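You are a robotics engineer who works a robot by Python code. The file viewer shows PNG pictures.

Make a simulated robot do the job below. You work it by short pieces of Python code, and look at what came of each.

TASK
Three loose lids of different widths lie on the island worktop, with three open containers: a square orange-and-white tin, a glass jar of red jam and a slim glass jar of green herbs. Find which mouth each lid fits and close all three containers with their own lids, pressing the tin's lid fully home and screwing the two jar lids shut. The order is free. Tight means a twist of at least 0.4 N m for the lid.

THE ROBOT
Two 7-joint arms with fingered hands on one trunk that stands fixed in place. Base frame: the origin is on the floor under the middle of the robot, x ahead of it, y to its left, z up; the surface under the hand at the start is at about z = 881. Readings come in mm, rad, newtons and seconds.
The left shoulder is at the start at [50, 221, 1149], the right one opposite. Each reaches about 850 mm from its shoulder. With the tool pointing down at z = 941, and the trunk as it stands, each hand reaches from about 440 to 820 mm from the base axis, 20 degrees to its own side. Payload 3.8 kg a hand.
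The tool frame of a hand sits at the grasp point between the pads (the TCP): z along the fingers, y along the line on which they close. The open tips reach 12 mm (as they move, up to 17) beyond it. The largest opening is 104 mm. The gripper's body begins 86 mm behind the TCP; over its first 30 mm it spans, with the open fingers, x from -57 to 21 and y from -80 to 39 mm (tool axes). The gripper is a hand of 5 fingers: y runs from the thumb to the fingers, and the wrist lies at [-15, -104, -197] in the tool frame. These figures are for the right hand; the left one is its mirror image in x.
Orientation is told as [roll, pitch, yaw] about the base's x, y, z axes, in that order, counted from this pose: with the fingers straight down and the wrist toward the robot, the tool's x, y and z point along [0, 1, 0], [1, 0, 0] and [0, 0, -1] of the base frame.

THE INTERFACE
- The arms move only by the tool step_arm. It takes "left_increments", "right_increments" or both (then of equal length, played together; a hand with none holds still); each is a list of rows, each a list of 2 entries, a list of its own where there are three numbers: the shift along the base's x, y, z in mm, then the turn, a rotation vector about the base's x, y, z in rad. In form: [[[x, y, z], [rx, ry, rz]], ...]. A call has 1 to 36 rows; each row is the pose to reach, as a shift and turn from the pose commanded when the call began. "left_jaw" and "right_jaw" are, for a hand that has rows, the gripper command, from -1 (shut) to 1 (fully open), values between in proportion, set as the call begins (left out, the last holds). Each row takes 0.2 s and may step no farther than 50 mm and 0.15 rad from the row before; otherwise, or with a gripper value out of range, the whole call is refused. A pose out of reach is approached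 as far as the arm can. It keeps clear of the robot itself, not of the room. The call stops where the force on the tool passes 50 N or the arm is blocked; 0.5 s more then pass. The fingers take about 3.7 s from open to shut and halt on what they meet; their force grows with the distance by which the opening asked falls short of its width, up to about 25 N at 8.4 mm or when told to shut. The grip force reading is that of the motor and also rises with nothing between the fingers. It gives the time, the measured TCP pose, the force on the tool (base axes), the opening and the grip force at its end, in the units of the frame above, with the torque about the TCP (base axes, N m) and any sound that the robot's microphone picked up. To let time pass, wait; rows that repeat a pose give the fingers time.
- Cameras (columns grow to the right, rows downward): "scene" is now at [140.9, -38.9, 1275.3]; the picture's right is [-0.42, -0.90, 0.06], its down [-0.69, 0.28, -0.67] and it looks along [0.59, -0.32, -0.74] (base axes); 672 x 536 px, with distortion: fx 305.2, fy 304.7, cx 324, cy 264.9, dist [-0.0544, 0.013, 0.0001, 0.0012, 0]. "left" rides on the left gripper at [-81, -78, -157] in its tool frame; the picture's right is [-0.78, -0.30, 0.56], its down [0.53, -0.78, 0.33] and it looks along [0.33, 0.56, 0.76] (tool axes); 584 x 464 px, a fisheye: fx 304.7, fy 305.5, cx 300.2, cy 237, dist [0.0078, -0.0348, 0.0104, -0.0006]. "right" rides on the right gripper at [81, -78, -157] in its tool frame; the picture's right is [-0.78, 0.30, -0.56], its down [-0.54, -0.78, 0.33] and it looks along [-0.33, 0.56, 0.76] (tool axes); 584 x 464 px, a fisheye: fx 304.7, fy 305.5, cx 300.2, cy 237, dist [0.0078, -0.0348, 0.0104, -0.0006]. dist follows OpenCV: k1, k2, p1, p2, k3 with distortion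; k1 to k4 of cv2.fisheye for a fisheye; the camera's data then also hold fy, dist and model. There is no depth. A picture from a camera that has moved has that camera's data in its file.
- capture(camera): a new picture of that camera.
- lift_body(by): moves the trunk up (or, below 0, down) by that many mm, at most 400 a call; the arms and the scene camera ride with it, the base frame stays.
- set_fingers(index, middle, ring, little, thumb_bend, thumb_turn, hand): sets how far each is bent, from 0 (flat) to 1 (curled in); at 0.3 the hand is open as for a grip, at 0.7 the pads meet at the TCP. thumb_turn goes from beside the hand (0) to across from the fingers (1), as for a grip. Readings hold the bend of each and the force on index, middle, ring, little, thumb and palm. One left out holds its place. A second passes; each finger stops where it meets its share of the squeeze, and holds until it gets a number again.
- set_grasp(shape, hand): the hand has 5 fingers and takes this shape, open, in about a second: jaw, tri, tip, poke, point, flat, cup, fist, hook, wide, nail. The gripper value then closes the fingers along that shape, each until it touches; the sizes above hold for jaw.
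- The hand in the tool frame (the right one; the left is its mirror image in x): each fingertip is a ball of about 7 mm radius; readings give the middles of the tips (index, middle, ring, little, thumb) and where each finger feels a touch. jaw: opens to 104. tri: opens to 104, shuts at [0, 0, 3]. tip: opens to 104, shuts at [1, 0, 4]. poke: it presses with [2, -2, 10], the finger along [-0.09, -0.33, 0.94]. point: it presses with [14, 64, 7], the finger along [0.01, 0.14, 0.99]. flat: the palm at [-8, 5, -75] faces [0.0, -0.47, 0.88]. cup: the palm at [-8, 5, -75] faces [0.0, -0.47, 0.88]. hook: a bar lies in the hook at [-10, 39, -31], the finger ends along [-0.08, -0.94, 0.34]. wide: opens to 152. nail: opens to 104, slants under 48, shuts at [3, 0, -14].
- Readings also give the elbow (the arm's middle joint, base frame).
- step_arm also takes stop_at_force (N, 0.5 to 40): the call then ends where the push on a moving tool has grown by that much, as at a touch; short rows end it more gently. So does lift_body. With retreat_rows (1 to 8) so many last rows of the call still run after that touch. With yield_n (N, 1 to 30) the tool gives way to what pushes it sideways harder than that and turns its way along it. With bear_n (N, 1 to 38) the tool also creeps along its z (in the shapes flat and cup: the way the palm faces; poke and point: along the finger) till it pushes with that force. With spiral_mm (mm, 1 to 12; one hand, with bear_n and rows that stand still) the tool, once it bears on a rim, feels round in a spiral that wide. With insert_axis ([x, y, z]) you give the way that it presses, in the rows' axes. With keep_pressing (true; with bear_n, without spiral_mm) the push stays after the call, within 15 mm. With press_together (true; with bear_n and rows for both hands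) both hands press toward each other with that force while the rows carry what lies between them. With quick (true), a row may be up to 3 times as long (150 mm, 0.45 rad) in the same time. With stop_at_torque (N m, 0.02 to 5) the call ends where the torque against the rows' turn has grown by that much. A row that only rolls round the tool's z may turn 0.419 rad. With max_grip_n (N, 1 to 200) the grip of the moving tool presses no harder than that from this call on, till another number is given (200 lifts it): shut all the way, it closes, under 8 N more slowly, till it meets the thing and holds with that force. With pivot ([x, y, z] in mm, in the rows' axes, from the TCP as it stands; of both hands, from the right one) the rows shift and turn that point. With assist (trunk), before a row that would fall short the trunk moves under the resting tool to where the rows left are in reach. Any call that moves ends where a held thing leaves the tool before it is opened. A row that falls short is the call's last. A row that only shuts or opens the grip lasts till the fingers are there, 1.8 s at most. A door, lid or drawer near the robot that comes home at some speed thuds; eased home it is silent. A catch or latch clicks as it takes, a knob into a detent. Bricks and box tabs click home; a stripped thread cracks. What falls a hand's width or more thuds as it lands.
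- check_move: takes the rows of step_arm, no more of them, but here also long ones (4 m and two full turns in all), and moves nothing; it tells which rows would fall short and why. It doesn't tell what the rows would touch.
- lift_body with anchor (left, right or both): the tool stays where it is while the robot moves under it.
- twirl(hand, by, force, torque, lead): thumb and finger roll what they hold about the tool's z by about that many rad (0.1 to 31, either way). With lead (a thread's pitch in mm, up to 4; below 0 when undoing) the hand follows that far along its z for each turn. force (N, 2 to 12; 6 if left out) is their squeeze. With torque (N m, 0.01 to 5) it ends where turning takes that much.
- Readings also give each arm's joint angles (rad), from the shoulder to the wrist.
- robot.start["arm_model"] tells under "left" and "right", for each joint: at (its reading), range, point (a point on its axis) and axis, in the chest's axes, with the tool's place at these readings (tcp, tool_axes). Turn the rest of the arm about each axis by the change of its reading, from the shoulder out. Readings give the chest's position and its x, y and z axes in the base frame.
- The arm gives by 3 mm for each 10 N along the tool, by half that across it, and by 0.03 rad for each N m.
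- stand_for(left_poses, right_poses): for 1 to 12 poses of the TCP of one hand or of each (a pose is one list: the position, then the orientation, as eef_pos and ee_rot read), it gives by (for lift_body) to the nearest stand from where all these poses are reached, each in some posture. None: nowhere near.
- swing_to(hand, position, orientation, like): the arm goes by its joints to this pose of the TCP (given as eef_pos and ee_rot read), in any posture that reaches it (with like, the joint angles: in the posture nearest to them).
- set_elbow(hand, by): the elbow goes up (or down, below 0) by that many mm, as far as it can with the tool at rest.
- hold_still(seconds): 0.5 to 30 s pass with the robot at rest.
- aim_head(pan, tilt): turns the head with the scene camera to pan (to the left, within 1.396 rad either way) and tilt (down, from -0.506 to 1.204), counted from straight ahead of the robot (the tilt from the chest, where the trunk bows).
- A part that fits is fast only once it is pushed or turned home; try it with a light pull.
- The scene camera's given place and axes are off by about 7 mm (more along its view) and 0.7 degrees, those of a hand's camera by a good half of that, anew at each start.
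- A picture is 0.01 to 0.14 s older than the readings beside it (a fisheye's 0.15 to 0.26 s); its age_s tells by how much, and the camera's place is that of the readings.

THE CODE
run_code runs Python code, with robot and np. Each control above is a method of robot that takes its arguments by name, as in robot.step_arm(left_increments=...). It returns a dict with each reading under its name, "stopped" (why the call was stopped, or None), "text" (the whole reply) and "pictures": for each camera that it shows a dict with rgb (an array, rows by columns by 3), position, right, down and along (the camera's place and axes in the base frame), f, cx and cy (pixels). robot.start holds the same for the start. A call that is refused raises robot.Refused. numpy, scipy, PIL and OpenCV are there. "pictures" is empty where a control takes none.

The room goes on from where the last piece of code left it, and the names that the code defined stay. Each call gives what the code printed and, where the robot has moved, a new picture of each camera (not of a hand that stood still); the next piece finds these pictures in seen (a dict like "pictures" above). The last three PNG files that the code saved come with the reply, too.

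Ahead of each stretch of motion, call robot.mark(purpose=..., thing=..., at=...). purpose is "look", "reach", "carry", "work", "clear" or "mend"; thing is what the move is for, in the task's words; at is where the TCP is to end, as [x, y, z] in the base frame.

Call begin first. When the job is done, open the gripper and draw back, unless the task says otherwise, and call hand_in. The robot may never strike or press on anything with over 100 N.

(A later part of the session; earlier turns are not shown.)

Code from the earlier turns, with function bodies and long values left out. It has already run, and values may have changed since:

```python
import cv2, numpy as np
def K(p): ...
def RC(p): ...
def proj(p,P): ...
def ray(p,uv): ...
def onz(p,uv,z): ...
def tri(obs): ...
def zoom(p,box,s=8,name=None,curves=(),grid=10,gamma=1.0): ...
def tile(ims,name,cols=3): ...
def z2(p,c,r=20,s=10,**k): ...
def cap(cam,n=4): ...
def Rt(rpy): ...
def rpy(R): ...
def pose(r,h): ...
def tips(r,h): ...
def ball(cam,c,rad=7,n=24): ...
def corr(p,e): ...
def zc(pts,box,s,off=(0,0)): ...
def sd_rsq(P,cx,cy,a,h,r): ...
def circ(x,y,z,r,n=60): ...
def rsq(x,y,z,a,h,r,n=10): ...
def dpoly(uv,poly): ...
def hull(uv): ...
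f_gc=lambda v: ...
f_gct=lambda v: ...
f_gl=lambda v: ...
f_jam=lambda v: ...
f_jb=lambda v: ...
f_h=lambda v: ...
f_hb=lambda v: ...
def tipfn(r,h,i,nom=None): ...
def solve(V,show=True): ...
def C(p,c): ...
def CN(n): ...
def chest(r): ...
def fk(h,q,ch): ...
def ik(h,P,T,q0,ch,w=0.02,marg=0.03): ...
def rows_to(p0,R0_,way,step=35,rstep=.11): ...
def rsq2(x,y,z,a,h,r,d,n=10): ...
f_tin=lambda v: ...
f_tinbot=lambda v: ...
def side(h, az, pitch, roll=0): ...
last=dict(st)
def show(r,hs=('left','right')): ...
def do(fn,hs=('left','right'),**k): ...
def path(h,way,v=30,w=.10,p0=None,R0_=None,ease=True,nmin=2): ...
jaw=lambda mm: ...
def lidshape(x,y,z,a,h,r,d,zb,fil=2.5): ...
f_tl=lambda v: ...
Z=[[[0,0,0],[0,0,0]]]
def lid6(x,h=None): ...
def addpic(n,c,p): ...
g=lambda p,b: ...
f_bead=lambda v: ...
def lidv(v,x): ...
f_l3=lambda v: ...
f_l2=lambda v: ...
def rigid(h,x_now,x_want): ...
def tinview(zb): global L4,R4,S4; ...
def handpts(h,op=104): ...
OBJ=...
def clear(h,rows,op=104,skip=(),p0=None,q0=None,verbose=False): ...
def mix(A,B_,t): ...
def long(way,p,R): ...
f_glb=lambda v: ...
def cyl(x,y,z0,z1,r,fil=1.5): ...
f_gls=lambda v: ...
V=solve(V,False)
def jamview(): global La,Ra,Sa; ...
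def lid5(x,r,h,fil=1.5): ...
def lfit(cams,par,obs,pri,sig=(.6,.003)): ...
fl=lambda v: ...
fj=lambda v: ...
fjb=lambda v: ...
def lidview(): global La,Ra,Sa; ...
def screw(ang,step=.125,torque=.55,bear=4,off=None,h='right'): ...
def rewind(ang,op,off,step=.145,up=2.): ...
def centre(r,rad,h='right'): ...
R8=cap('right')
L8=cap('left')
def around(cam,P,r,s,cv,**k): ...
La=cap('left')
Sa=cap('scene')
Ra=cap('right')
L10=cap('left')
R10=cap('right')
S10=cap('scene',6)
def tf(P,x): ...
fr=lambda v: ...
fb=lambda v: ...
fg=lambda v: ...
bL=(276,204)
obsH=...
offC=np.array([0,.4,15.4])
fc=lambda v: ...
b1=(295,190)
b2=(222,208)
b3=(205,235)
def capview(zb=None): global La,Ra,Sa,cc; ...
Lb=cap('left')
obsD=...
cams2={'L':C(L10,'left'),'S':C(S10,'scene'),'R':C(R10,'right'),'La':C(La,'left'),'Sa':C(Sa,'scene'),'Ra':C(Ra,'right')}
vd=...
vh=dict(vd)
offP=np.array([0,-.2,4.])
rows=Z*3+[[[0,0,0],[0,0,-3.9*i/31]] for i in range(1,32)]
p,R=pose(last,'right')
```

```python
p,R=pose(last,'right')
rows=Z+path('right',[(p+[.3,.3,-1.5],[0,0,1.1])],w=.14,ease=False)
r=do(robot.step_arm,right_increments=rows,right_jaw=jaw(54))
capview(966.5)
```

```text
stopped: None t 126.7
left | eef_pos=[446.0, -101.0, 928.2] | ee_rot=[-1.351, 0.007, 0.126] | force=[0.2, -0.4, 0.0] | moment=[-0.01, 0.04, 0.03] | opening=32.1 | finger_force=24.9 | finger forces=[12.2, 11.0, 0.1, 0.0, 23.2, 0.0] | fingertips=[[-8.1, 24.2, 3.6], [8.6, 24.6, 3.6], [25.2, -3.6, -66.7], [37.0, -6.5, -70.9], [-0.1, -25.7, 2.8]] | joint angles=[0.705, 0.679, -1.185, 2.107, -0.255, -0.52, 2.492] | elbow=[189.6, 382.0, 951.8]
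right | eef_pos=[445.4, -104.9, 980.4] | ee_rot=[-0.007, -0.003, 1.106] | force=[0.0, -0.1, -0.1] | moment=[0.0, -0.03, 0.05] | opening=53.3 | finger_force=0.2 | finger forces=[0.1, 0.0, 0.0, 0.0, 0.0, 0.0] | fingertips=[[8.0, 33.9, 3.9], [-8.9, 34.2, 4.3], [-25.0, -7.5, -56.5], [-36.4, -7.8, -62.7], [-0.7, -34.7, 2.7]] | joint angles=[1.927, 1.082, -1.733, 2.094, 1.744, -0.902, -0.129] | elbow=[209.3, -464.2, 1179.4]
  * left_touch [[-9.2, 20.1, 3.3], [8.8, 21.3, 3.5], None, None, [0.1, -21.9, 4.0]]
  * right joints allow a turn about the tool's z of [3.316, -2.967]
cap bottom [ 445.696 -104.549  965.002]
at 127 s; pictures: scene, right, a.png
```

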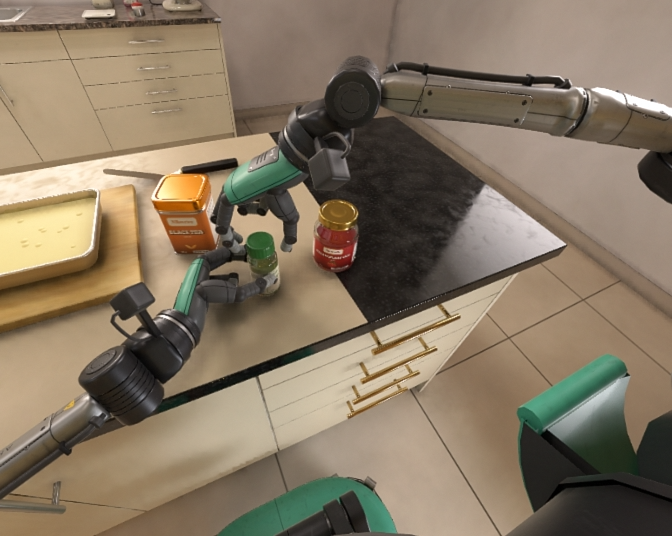

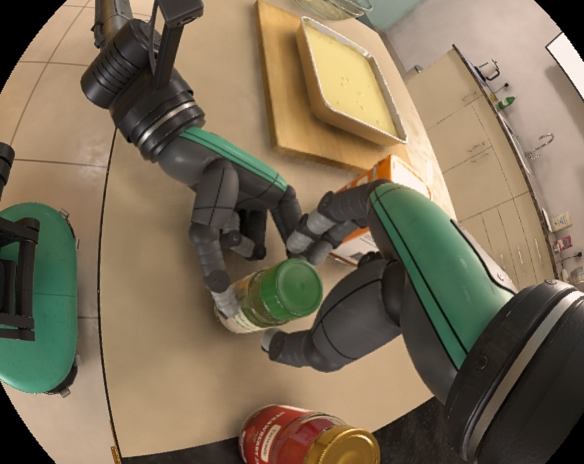

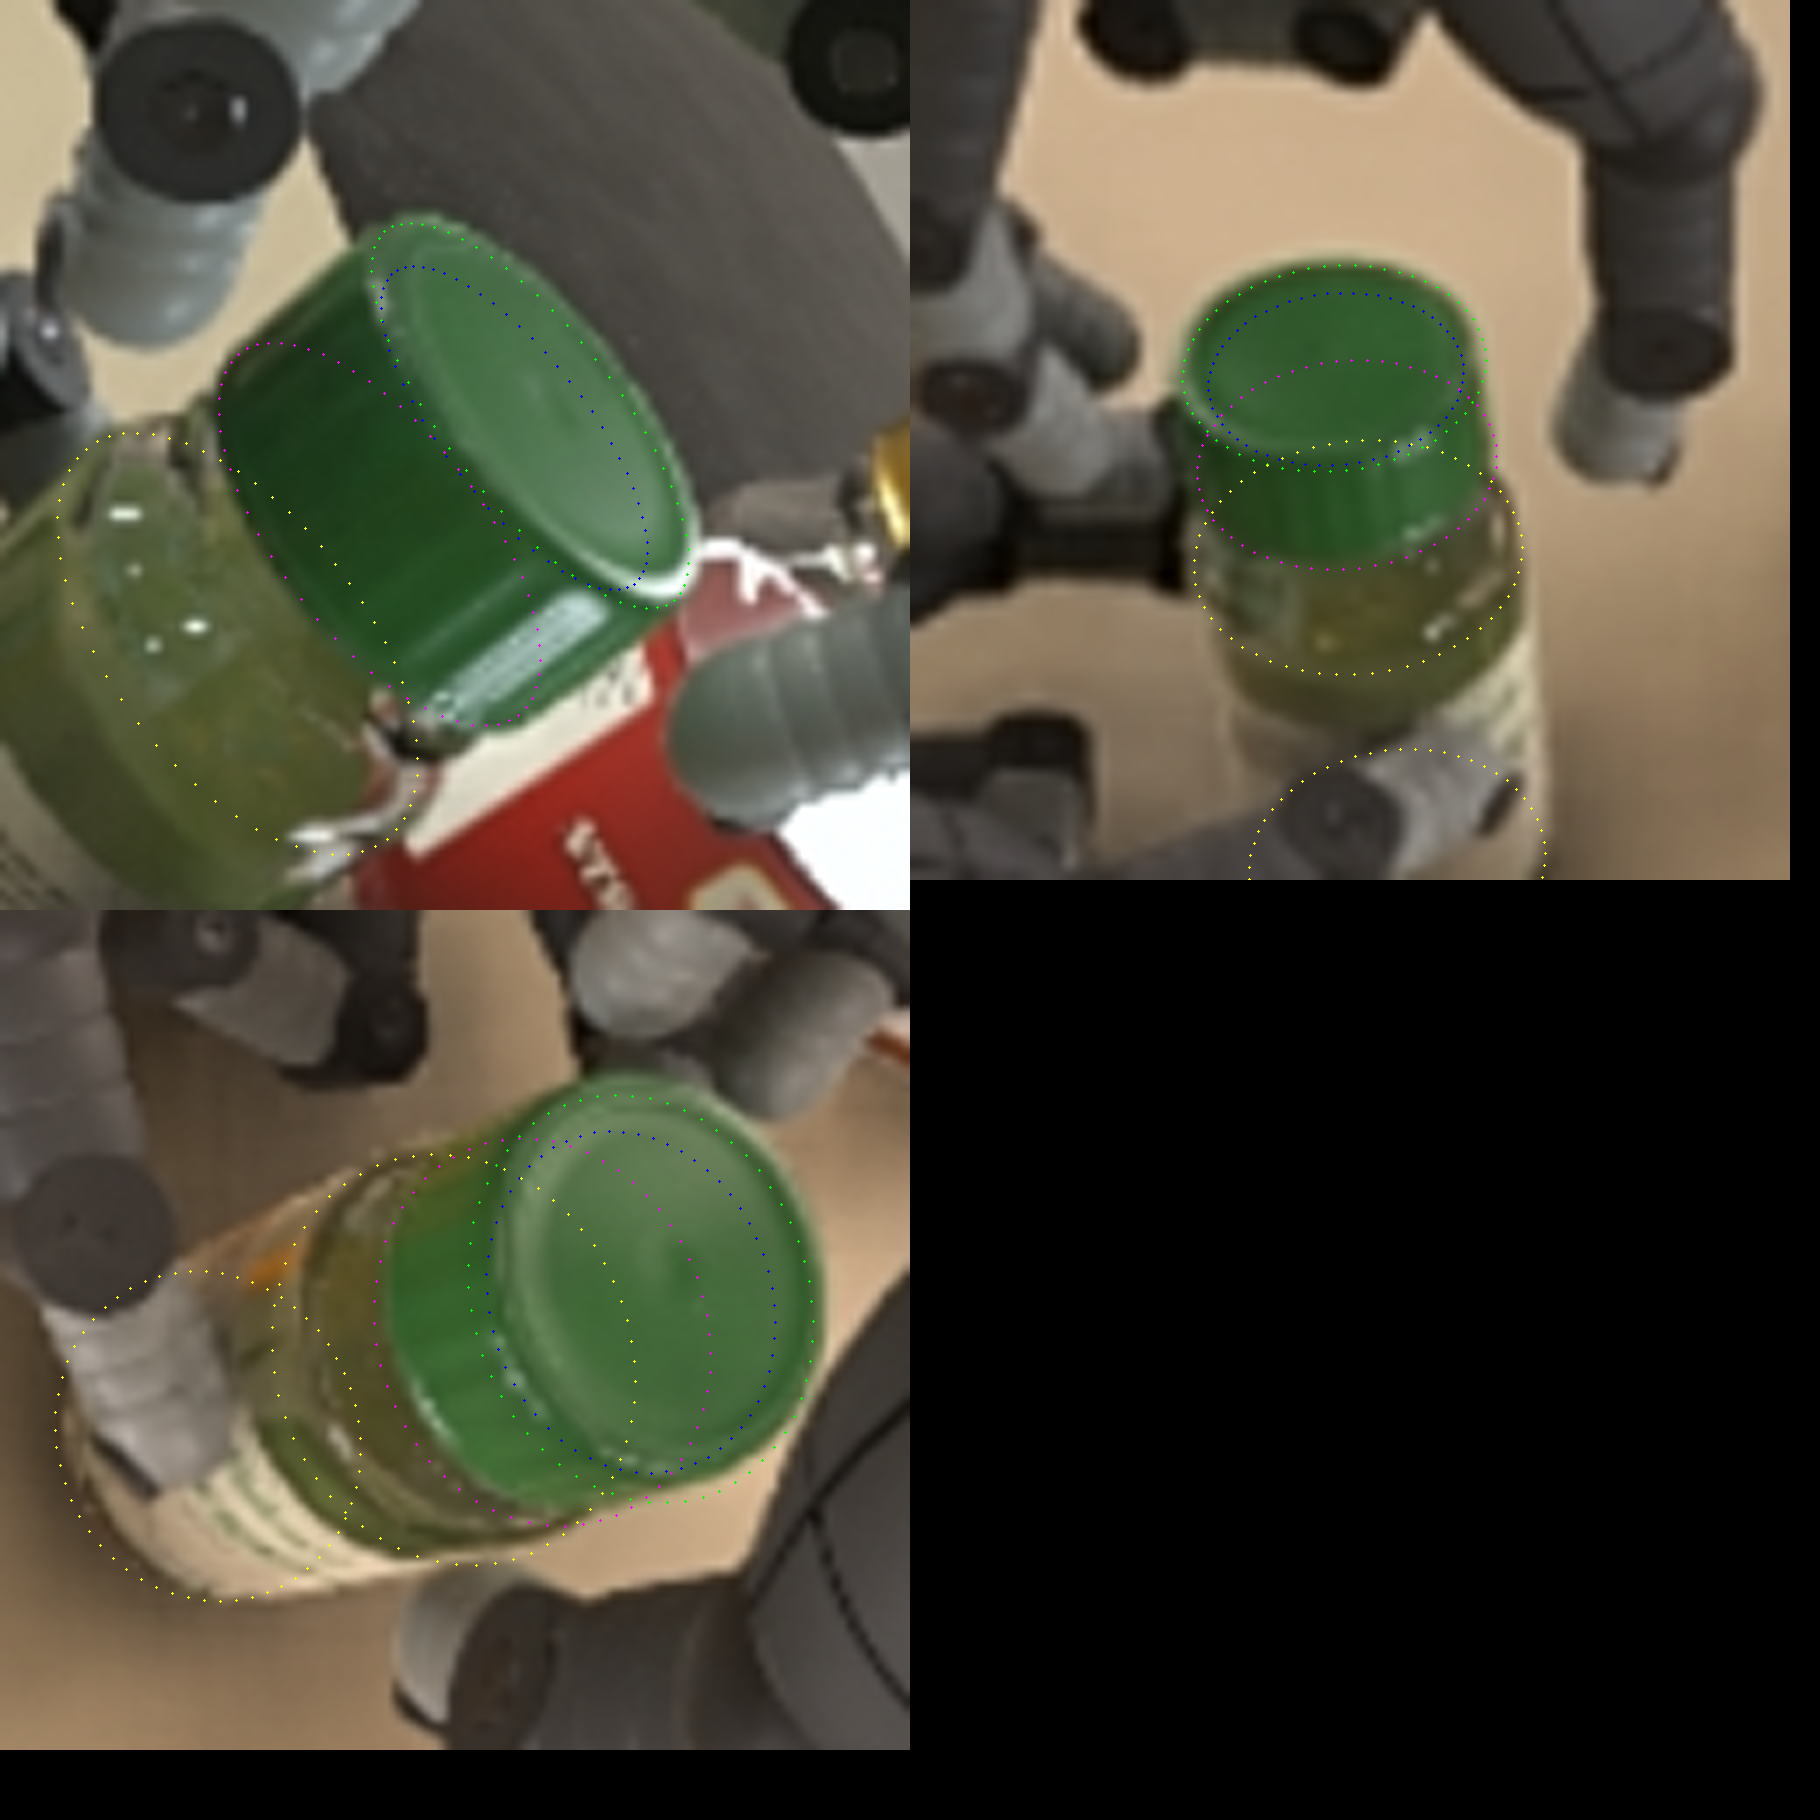

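```python
Lmid=La
r=do(robot.step_arm,('right',),right_increments=[[[.4,.8,0],[0,0,0]]]*9,right_jaw=-1)
c2=centre(r,19); print(c2); off3=np.r_[c2,4]
if r['right_finger_force']>15:
    r=screw(1.4,step=.07,torque=.55,bear=3,off=off3)
capview(966.)
```

```text
stopped: None t 129.7
right | eef_pos=[446.0, -102.6, 978.8] | ee_rot=[-0.007, 0.001, 1.101] | force=[0.8, -0.2, 0.0] | moment=[-0.03, -0.07, -0.02] | opening=28.2 | finger_force=24.5 | finger forces=[11.2, 10.0, 0.1, 0.0, 22.1, 0.0] | fingertips=[[8.4, 20.2, 4.5], [-10.5, 21.6, 4.6], [-24.8, -4.8, -64.8], [-37.0, -6.6, -69.8], [1.0, -24.1, 3.2]] | joint angles=[1.925, 1.077, -1.735, 2.094, 1.74, -0.901, -0.12] | elbow=[206.3, -460.9, 1182.4]
  * left_mean force [-0.25, -0.45, 0.55]
  * left_touch [[-8.6, 20.3, 3.3], [9.5, 21.1, 3.9], None, None, [0.7, -22.0, 3.5]]
  * right_mean force [0.28, -0.06, 0.08]
  * right_touch [[8.0, 16.8, 3.9], [-7.1, 17.9, 3.6], None, None, [0.2, -19.6, 2.7]]
  * right joints allow a turn about the tool's z of [3.316, -2.967]
[-0.558 -0.257]
stopped: stopped in row 19 (right hand): the torque grew by the amount asked; the commanded pose is now the measured one t 135.5
left | eef_pos=[446.2, -102.7, 929.1] | ee_rot=[-1.348, 0.006, 0.096] | force=[1.0, -0.3, -0.3] | moment=[0.07, 0.01, -0.42] | opening=33.1 | finger_force=25.3 | finger forces=[15.0, 11.9, 0.1, 0.1, 22.8, 0.0] | fingertips=[[-10.9, 25.4, 4.5], [7.9, 26.7, 4.2], [25.2, -3.6, -66.7], [37.0, -6.5, -70.9], [-0.1, -24.2, 1.9]] | joint angles=[0.731, 0.686, -1.201, 2.094, -0.222, -0.489, 2.48] | elbow=[196.1, 381.2, 955.5]
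right | eef_pos=[445.2, -102.4, 978.0] | ee_rot=[0.005, -0.002, -0.142] | force=[-0.5, 2.4, 1.6] | moment=[0.03, -0.02, 0.42] | opening=27.7 | finger_force=24.8 | finger forces=[15.5, 10.0, 0.0, 0.0, 24.2, 0.1] | fingertips=[[7.3, 20.2, 4.4], [-9.2, 21.8, 3.8], [-24.7, -4.8, -66.5], [-37.2, -5.3, -71.9], [-0.9, -24.7, 3.4]] | joint angles=[1.948, 0.848, -1.724, 2.274, 1.058, -1.494, 1.607] | elbow=[259.4, -421.3, 1195.4]
  * left_touch [[-9.6, 22.0, 2.0], [7.6, 21.9, 4.2], None, None, [1.2, -19.4, 1.7]]
  * right_touch [[6.1, 16.8, 4.1], [-6.8, 17.7, 4.3], None, None, [-2.1, -20.1, 3.0]]
  * right joints allow a turn about the tool's z of [2.094, -4.189]
  * stopped in row 19 (right hand) the torque grew by the amount asked; the commanded pose is now the measured one
cap bottom [ 445.637 -102.385  962.601]
at 135 s; pictures: scene, right, a.png
```

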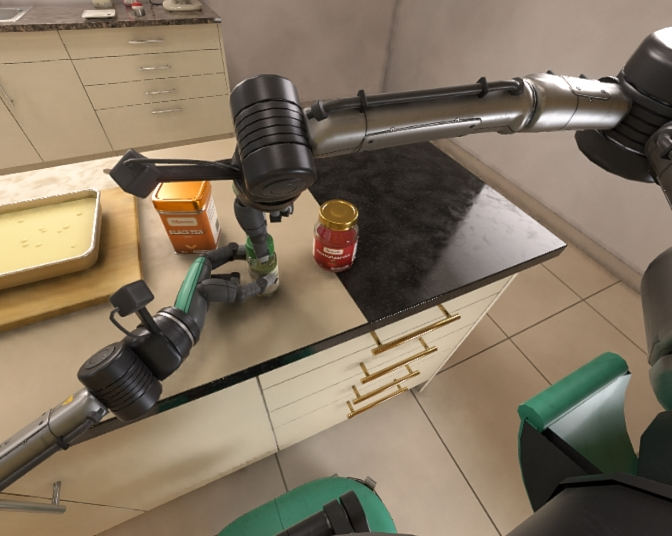

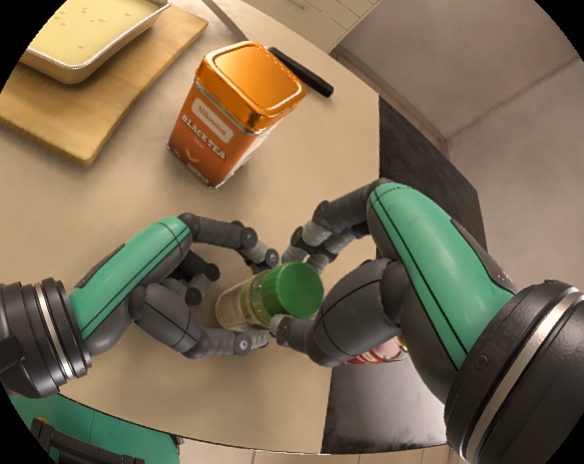

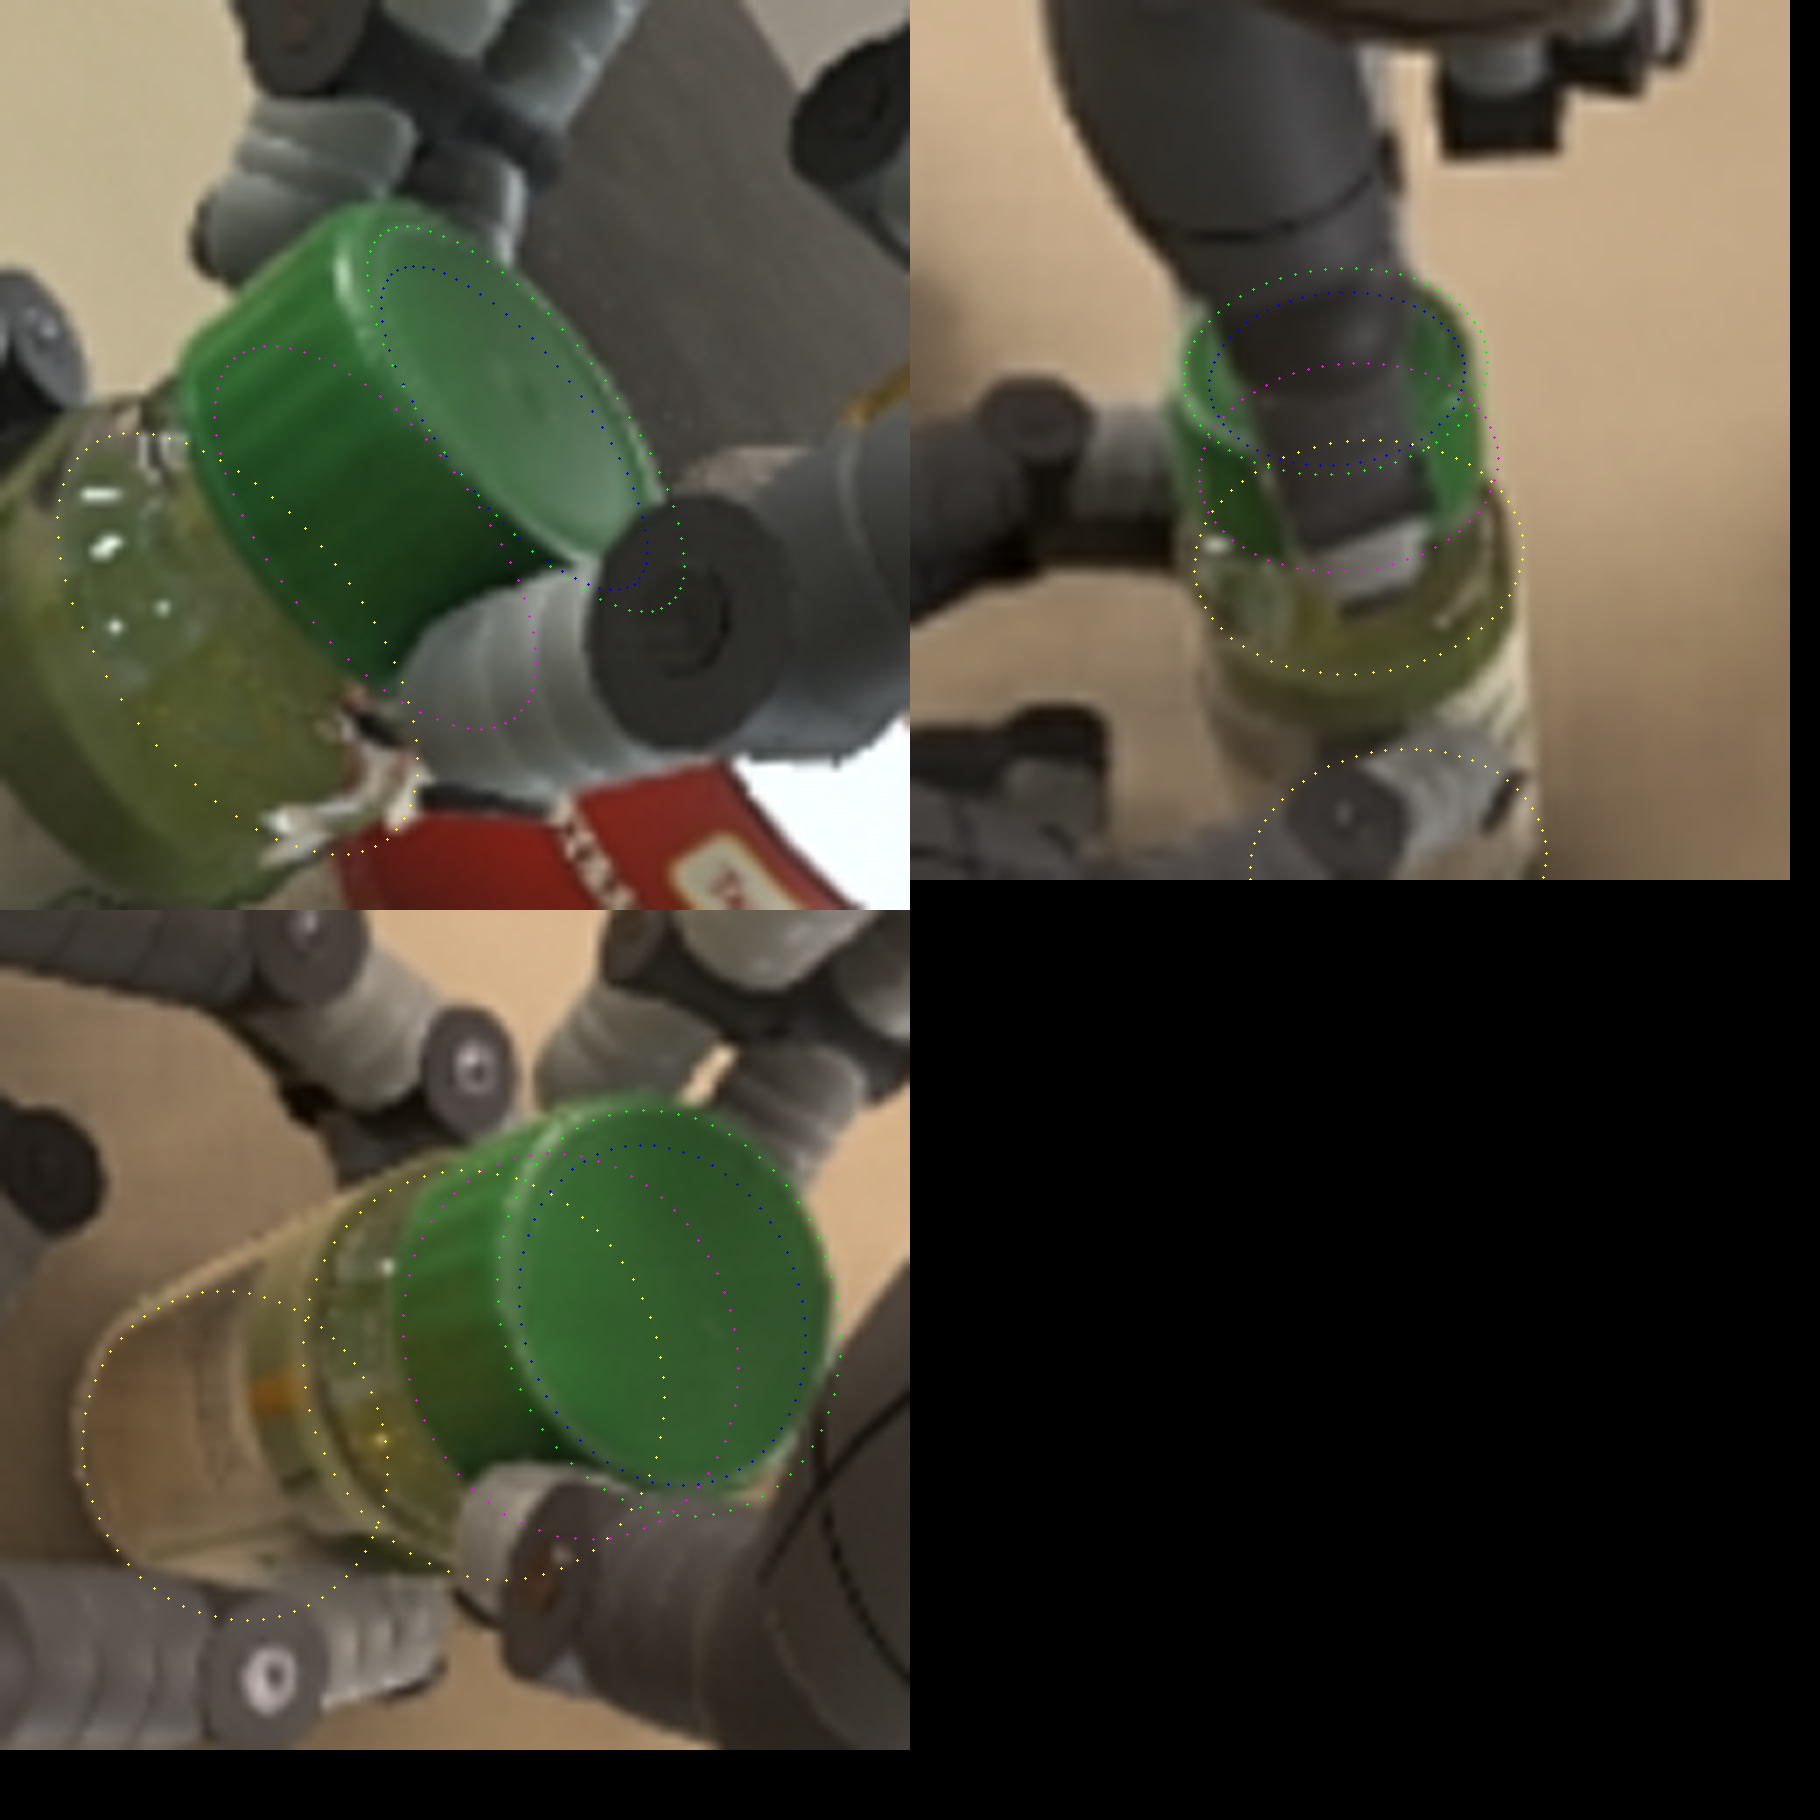

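```python
robot.mark(purpose='clear',thing="the jar of green herbs (left hand lets go)",at=[446,-102,929])
r=do(robot.step_arm,left_increments=Z*2,left_jaw=jaw(84))
Ra=cap('right');La=cap('left');Sa=cap('scene',6)
def unwrap(cam,x,y,rad=21.5,z0=882,z1=965,tilt=(0,0)):
    a=np.radians(np.arange(0,360,.25)); z=np.arange(z1,z0,-.25); A,Zz=np.meshgrid(a,z)
    P=np.c_[x+rad*np.cos(A).ravel(),y+rad*np.sin(A).ravel(),Zz.ravel()]
    uv=proj(cam,P).astype(np.float32).reshape(*A.shape,2)
    im=cv2.remap(cam['rgb'],uv[...,0],uv[...,1],cv2.INTER_CUBIC)
    vis=((cam['position'][0]-x)*np.cos(A)+(cam['position'][1]-y)*np.sin(A))>rad; im[~vis]=0
    for d in range(0,360,20): cv2.putText(im,str(d),(d*4-8,14),0,.4,(0,255,255),1); cv2.line(im,(d*4,16),(d*4,26),(0,255,255),1)
    return im
p,R=pose(last,'right'); c=p+R@np.r_[centre(last,19),0]; print(c)
tile([unwrap(C(R8,'right'),632.9,-383.6),unwrap(C(Ra,'right'),*c[:2]),unwrap(C(L8,'left'),632.4,-382.9),unwrap(C(La,'left'),*c[:2])],'a.png',1)
cv=[circ(c[0],c[1],983,19),np.r_[circ(c[0],c[1],884,21.4),circ(c[0],c[1],950,21.4)]]
tile([around(C(La,'left'),c-[0,0,25],85,5,cv),around(C(Sa,'scene'),c-[0,0,40],55,8,cv),around(C(Ra,'right'),c-[0,0,30],65,6,cv)],'b.png',2)
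```

```text
stopped: None t 137.6
left | eef_pos=[446.2, -102.5, 929.6] | ee_rot=[-1.349, 0.007, 0.109] | force=[0.9, 0.1, -0.5] | moment=[-0.01, -0.01, 0.02] | opening=84.1 | finger_force=0.1 | finger forces=[0.0, 0.0, 0.1, 0.0, 0.0, 0.0] | fingertips=[[-9.7, 49.0, 3.8], [8.3, 49.1, 3.8], [25.2, -6.9, -54.5], [36.4, -8.3, -62.0], [1.2, -50.3, 3.6]] | joint angles=[0.719, 0.679, -1.192, 2.1, -0.237, -0.503, 2.485] | elbow=[193.7, 382.3, 953.1]
right | eef_pos=[445.2, -102.9, 978.2] | ee_rot=[0.0, -0.002, -0.157] | force=[-0.5, 0.6, 2.3] | moment=[-0.02, 0.0, -0.03] | opening=27.1 | finger_force=25.1 | finger forces=[12.8, 13.5, 0.0, 0.0, 25.1, 0.0] | fingertips=[[7.8, 21.9, 3.9], [-7.8, 21.9, 4.8], [-24.7, -4.8, -66.5], [-37.2, -5.3, -71.9], [2.3, -24.1, 3.0]] | joint angles=[1.948, 0.843, -1.724, 2.272, 1.059, -1.503, 1.62] | elbow=[261.8, -422.7, 1199.0]
  * left_mean force [0.28, -0.39, -0.1]
  * right_mean force [-0.06, 0.47, 1.35]
  * right_touch [[7.0, 18.3, 4.4], [-7.8, 18.1, 4.7], None, None, [1.0, -20.1, 3.1]]
  * left joints allow a turn about the tool's z of [6.283, -2.967]
[ 445.226 -102.926  978.2  ]
(np.int64(248), np.int64(189), np.int64(418), np.int64(359)) 5
(np.int64(207), np.int64(207), np.int64(317), np.int64(317)) 8
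(np.int64(206), np.int64(234), np.int64(336), np.int64(364)) 6
at 138 s; pictures: scene, left, a.png, b.png
```

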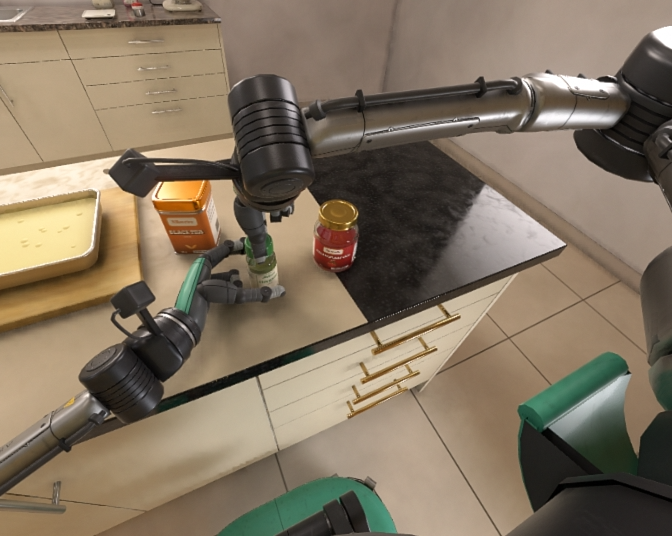

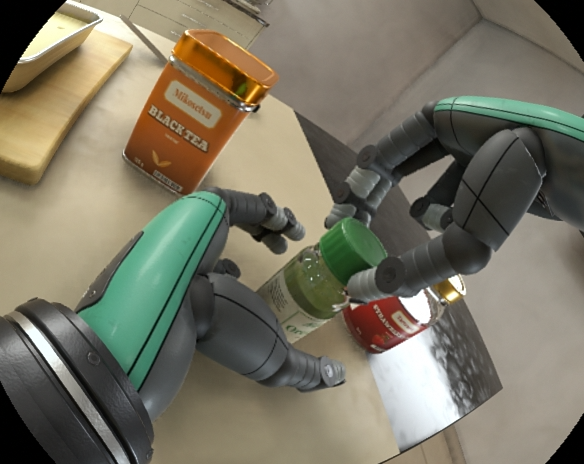

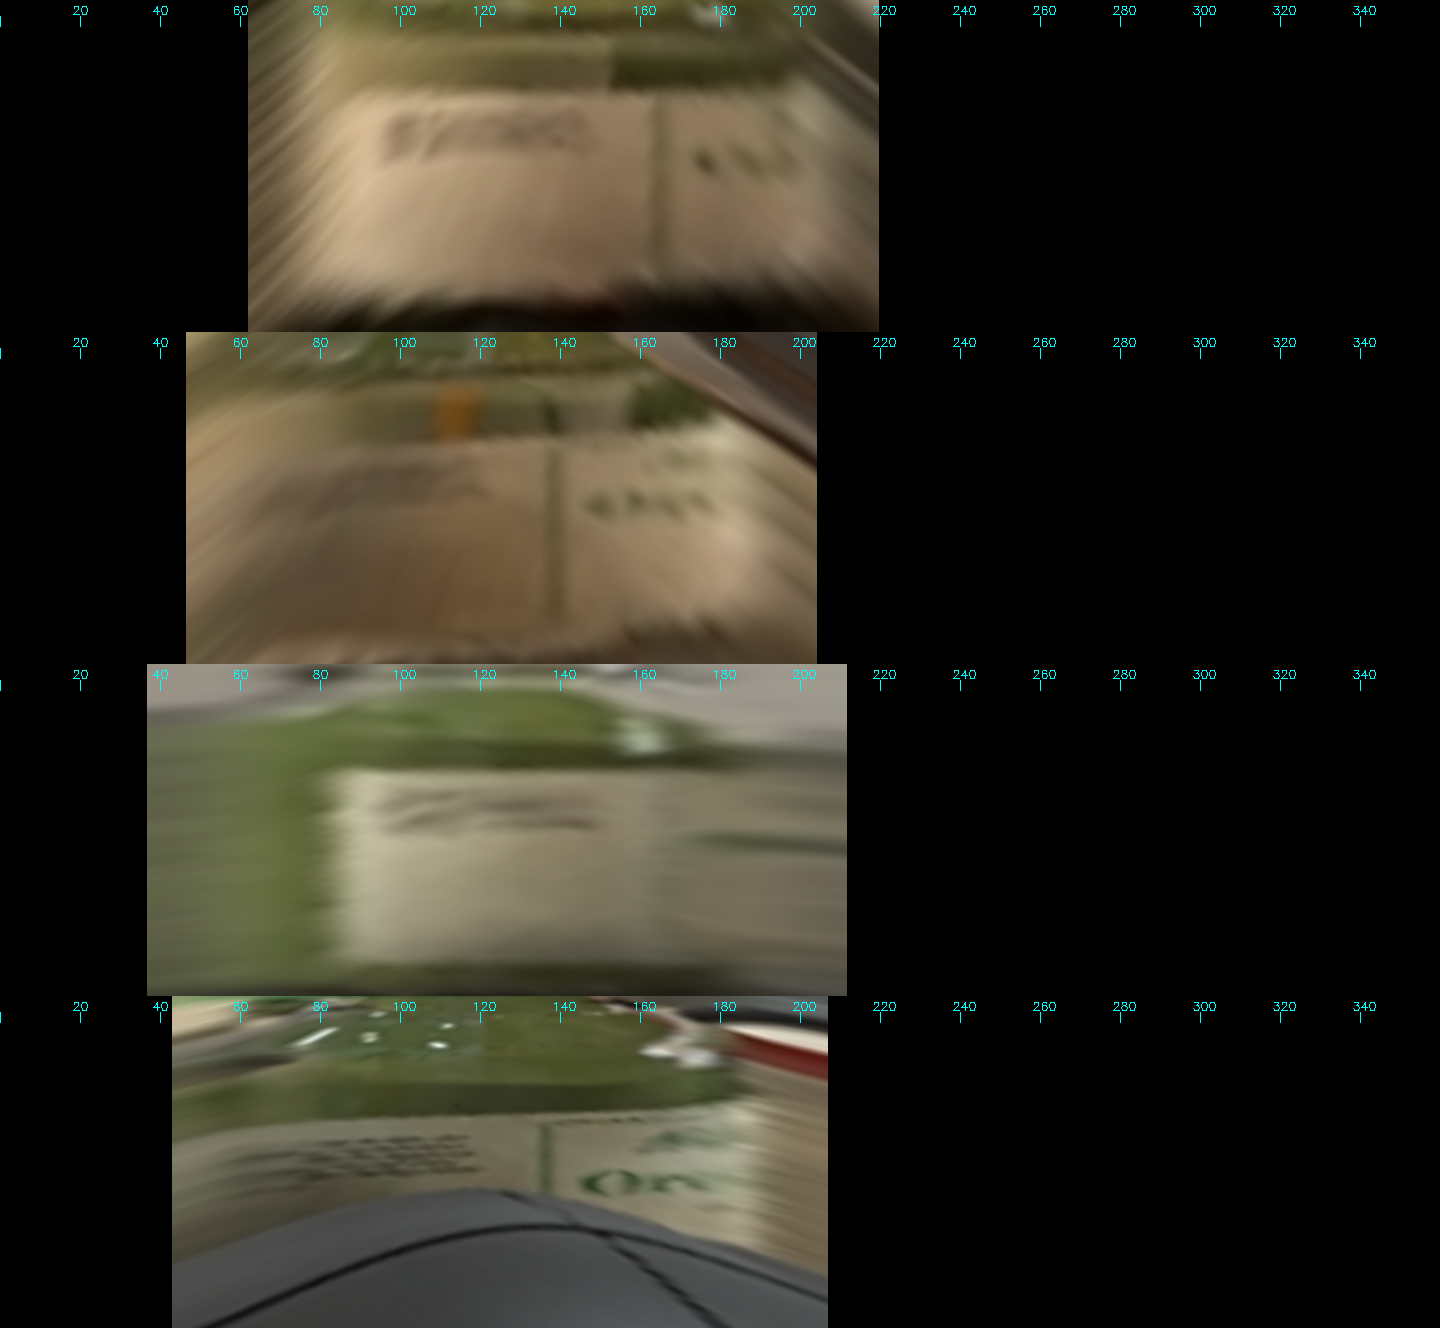

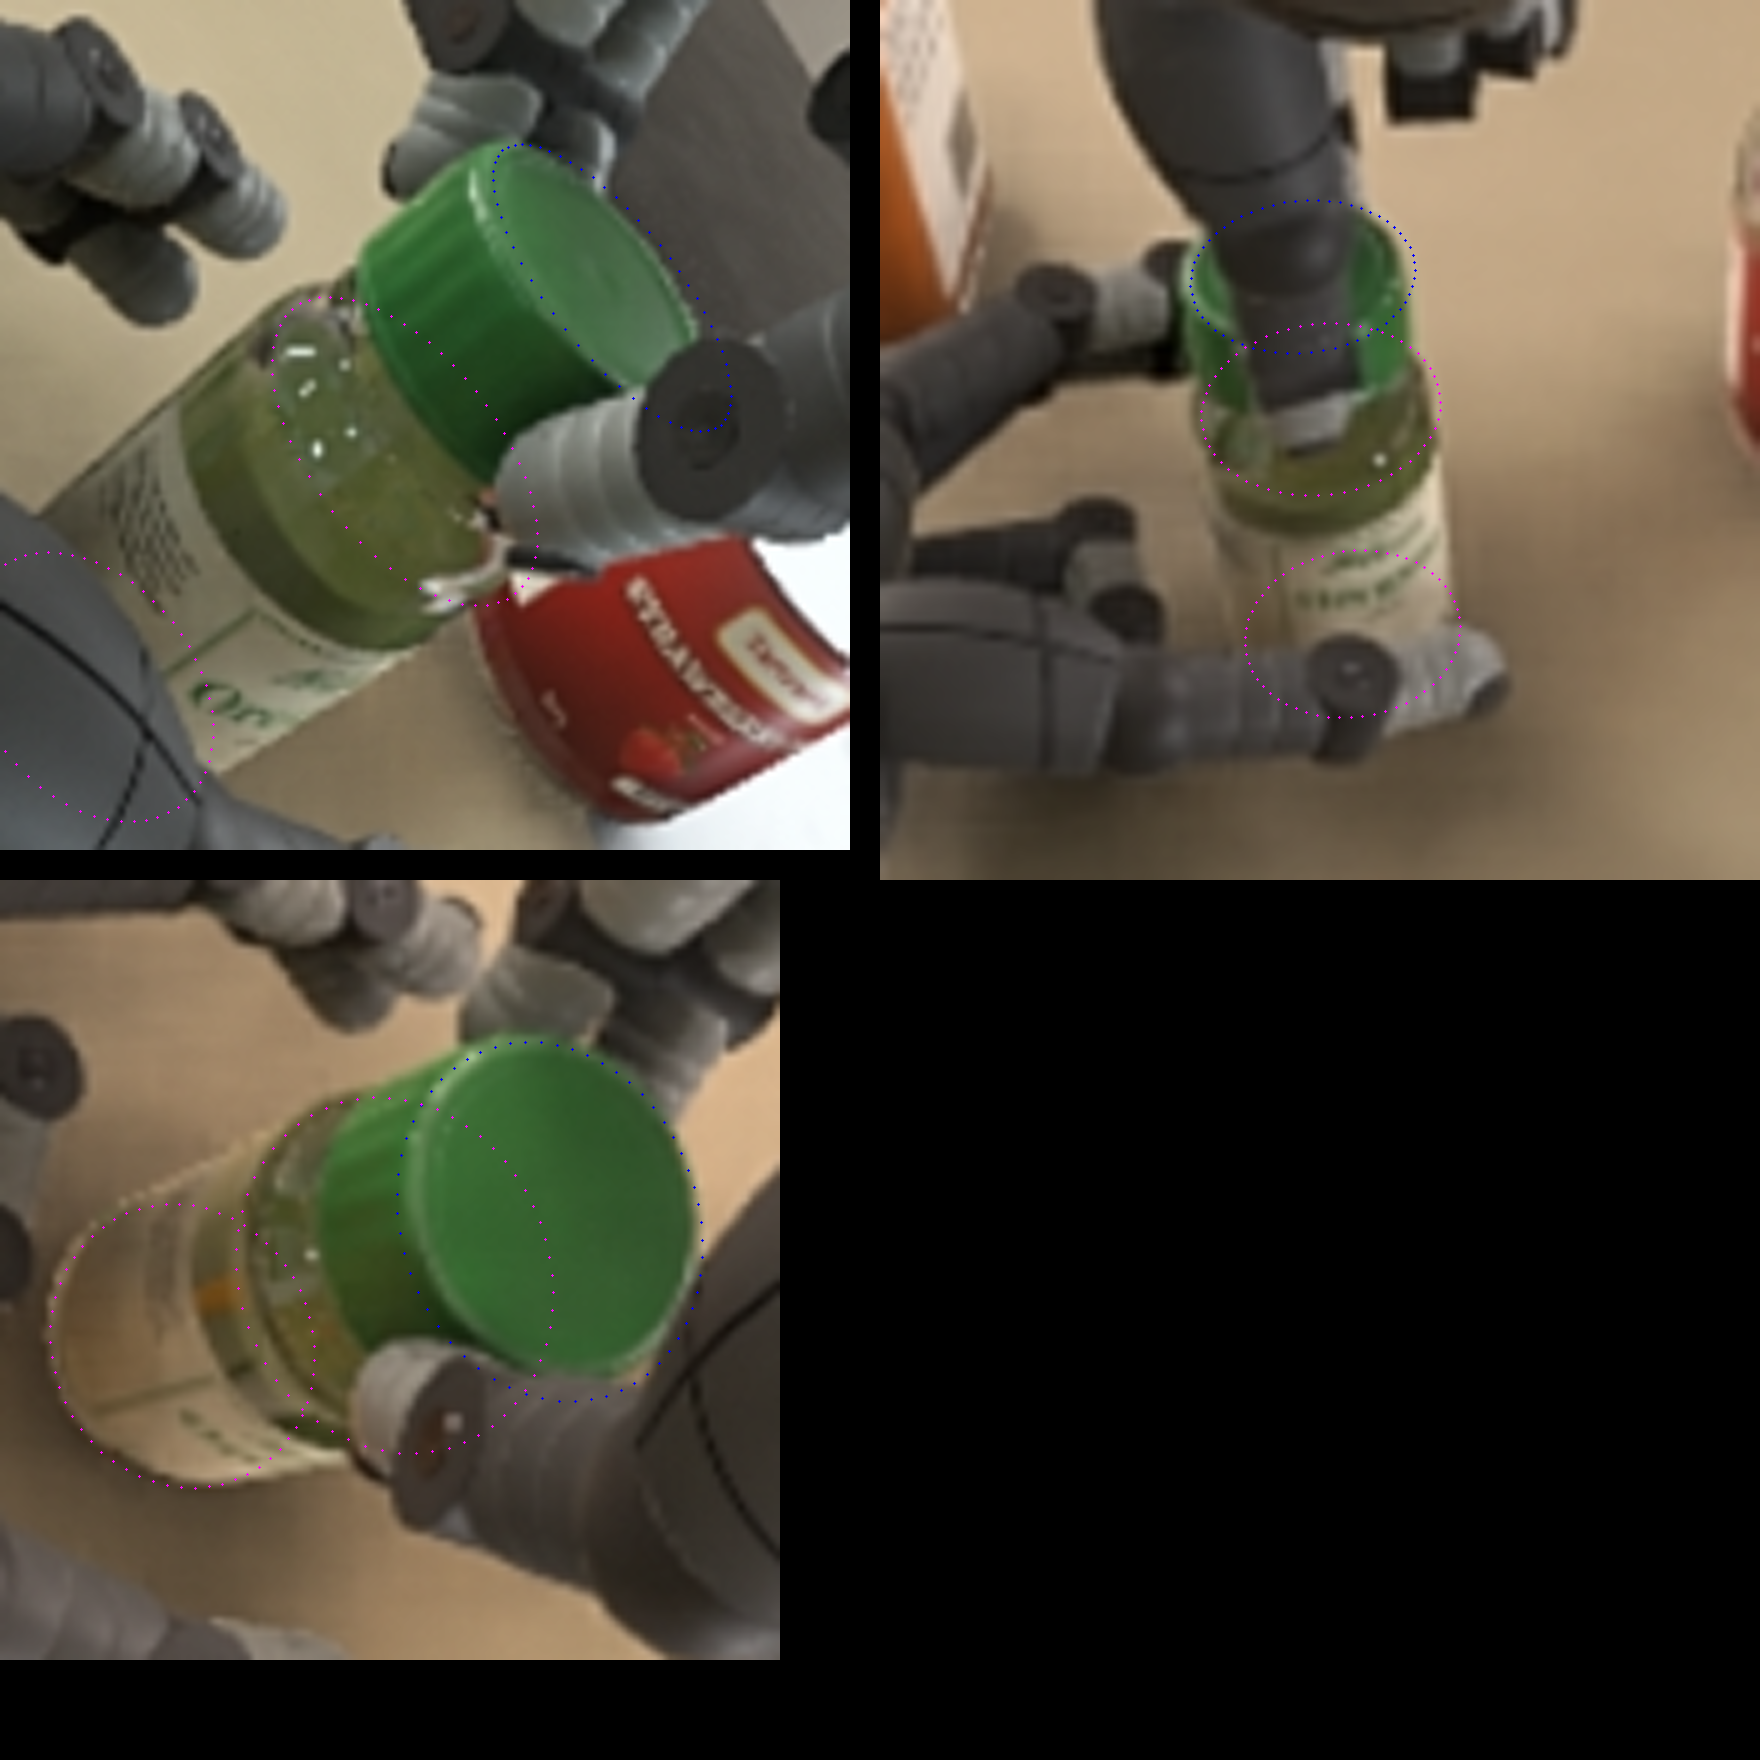

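```python
pr,Rr=pose(last,'right'); Th=Rt([0,0,-.157+.47]); tg=np.array([632.5,-383.2,978.4])
robot.mark(purpose='carry',thing="the jar of green herbs",at=np.round(tg).tolist())
rr=path('right',[(pr+[0,-3,70],Rr),(pr+[37,-27,95],mix(Rr,Th,.15)),([570,-235,1068],mix(Rr,Th,.55)),(tg+[0,0,28],Th),(tg+[0,0,7],Th)],v=21)
t=robot.check_move(right_increments=rr)['text']; print(len(rr),t[:100])
if t.startswith('every'): r=do(robot.step_arm,right_increments=rr)
```

```text
22 every row is in reach
right fingertips at the last pose, as now bent (base frame): [[653.0, -368.0, 
stopped: None t 143.1
left | eef_pos=[446.5, -102.6, 929.4] | ee_rot=[-1.349, 0.007, 0.109] | force=[-0.2, 0.1, 1.3] | moment=[-0.01, 0.01, 0.02] | opening=84.1 | finger_force=0.1 | finger forces=[0.0, 0.0, 0.0, 0.1, 0.0, 0.1] | fingertips=[[-9.7, 49.0, 3.8], [8.3, 49.1, 3.8], [25.2, -6.9, -54.5], [35.6, -9.5, -62.6], [1.2, -50.3, 3.6]] | joint angles=[0.717, 0.679, -1.192, 2.1, -0.237, -0.503, 2.485] | elbow=[190.0, 382.3, 954.3]
right | eef_pos=[635.8, -384.6, 984.4] | ee_rot=[-0.001, 0.003, 0.314] | force=[-0.4, 0.4, -2.2] | moment=[-0.05, -0.03, 0.0] | opening=27.9 | finger_force=25.1 | finger forces=[12.8, 12.7, 0.1, 0.0, 23.9, 0.0] | fingertips=[[7.5, 20.8, 4.2], [-9.4, 20.7, 3.7], [-24.7, -4.8, -66.5], [-37.2, -5.3, -71.9], [-0.2, -23.3, 3.8]] | joint angles=[1.749, 1.08, -1.536, 1.279, 1.649, -1.005, -0.133] | elbow=[213.1, -462.1, 1157.6]
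  * right_touch [[6.1, 16.6, 4.5], [-8.1, 18.0, 4.8], None, None, [0.1, -20.3, 3.3]]
  * right joints allow a turn about the tool's z of [2.269, -0.873]
at 143 s; pictures: scene, right
```

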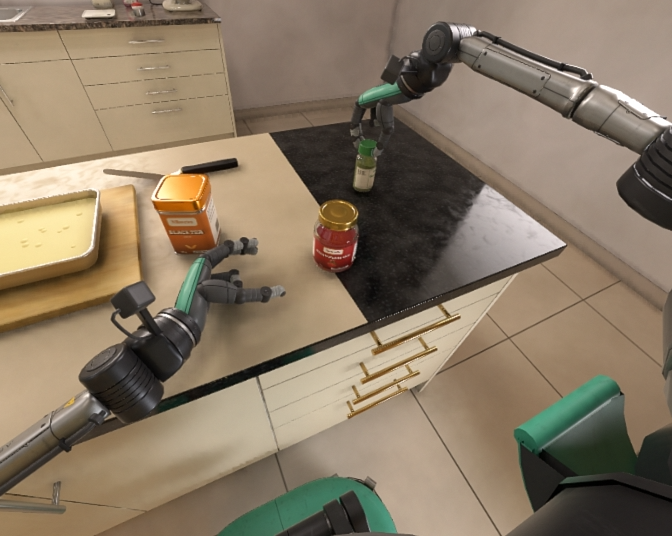

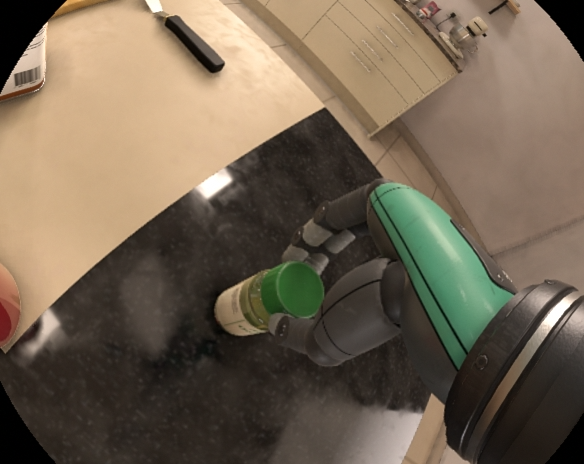

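```python
r=do(robot.step_arm,('right',),right_increments=[[[-1.5,.6,-z],[0,0,0]] for z in(2,4.5,6.5,8,9.5,11,12.5,14)],stop_at_force=3.5)
if r['stopped'] and r['right_eef_pos'][2]<980.5:
    robot.mark(purpose='clear',thing="the jar of green herbs",at=[520,-420,1110])
    r=do(robot.step_arm,('right',),right_increments=Z,right_jaw=jaw(62))
    pr,Rr=pose(last,'right'); pl,Rl=pose(last,'left')
    rr=path('right',[(pr+[0,0,45],Rr),([520,-420,1110],Rr)],v=18)
    rl=path('left',[([430,-40,1060],Rl)],nmin=len(rr))
    OBJ['herb']=(633,-383.5,22,984); OBJ.pop('gc',None)
    clear('left',rl); t=robot.check_move(left_increments=rl,right_increments=rr)['text']; print(t[:100])
    if t.startswith('every') and r['right_finger_force']<1:
        r=do(robot.step_arm,left_increments=rl,right_increments=rr,left_jaw=1,right_jaw=1)
```

```text
stopped: stopped in row 7 (right hand): the force on the tool changed by as much as was asked; the commanded pose now lies on the row's line, as far along as the tool got t 145.0
right | eef_pos=[633.3, -382.7, 978.0] | ee_rot=[-0.001, 0.003, 0.314] | force=[0.1, -0.4, -0.2] | moment=[0.01, -0.01, -0.02] | opening=27.9 | finger_force=24.4 | finger forces=[12.6, 12.7, 0.0, 0.1, 23.9, 0.0] | fingertips=[[7.5, 20.8, 4.2], [-9.4, 20.7, 3.7], [-24.7, -4.8, -66.5], [-37.2, -5.3, -71.9], [-0.2, -23.3, 3.8]] | joint angles=[1.766, 1.086, -1.581, 1.288, 1.665, -0.979, -0.133] | elbow=[210.0, -465.5, 1158.9]
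  * right_touch [[5.4, 17.1, 4.0], [-7.7, 17.8, 3.4], None, None, [-0.8, -20.2, 2.8]]
  * right joints allow a turn about the tool's z of [2.269, -0.873]
  * stopped in row 7 (right hand) the force on the tool changed by as much as was asked; the commanded pose now lies on the row's line, as far along as the tool got
stopped: None t 146.7
right | eef_pos=[633.5, -382.7, 977.5] | ee_rot=[-0.001, 0.003, 0.314] | force=[0.9, 0.1, 0.8] | moment=[0.02, 0.02, 0.01] | opening=62.0 | finger_force=0.1 | finger forces=[0.0, 0.1, 0.0, 0.0, 0.1, 0.0] | fingertips=[[8.5, 37.7, 4.0], [-8.8, 38.2, 3.8], [-24.8, -7.0, -56.8], [-36.0, -8.8, -62.4], [-0.6, -39.1, 3.1]] | joint angles=[1.765, 1.084, -1.581, 1.286, 1.665, -0.977, -0.133] | elbow=[212.0, -464.4, 1159.8]
  * left_mean force [0.01, 0.08, -0.05]
  * right_mean force [-0.12, 0.07, 0.14]
  * right joints allow a turn about the tool's z of [2.269, -0.873]
left 11 {'table': (10, 0), 'tin': (37, 0), 'jam': (96, 0), 'herb': (283, 0), 'pan': (106, 6)} q [ 1.028  0.996 -1.133  2.425  0.228 -0.617  2.442] elbow [ 197.431  451.522 1046.659]
every row is in reach
left fingertips at the last pose, as now bent (base frame): [[478.0, -41.0, 10
stopped: None t 149.5
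left | eef_pos=[430.4, -41.4, 1059.1] | ee_rot=[-1.349, 0.007, 0.109] | force=[-0.3, -0.8, 0.0] | moment=[0.0, 0.01, -0.03] | opening=103.6 | finger_force=0.1 | finger forces=[0.1, 0.0, 0.0, 0.0, 0.1, 0.1] | fingertips=[[-9.1, 58.1, 3.2], [7.8, 58.7, 3.2], [25.2, -6.9, -54.5], [35.6, -9.5, -62.6], [-0.5, -58.9, 2.2]] | joint angles=[1.021, 0.993, -1.131, 2.429, 0.222, -0.623, 2.442] | elbow=[198.7, 451.4, 1046.6]
right | eef_pos=[520.2, -419.7, 1108.2] | ee_rot=[-0.001, 0.003, 0.314] | force=[-0.5, -0.1, 0.4] | moment=[0.0, 0.01, -0.03] | opening=103.8 | finger_force=0.1 | finger forces=[0.0, 0.0, 0.1, 0.0, 0.0, 0.0] | fingertips=[[9.4, 58.8, 3.4], [-8.6, 59.1, 3.8], [-25.3, -6.6, -54.9], [-36.0, -8.8, -62.4], [-0.3, -58.9, 2.2]] | joint angles=[1.958, 1.395, -1.408, 1.6, 1.686, -1.337, -0.086] | elbow=[124.3, -503.3, 1172.2]
  * left joints allow a turn about the tool's z of [6.283, -2.618]
  * right joints allow a turn about the tool's z of [2.618, -1.396]
at 150 s; pictures: scene, right, left
```

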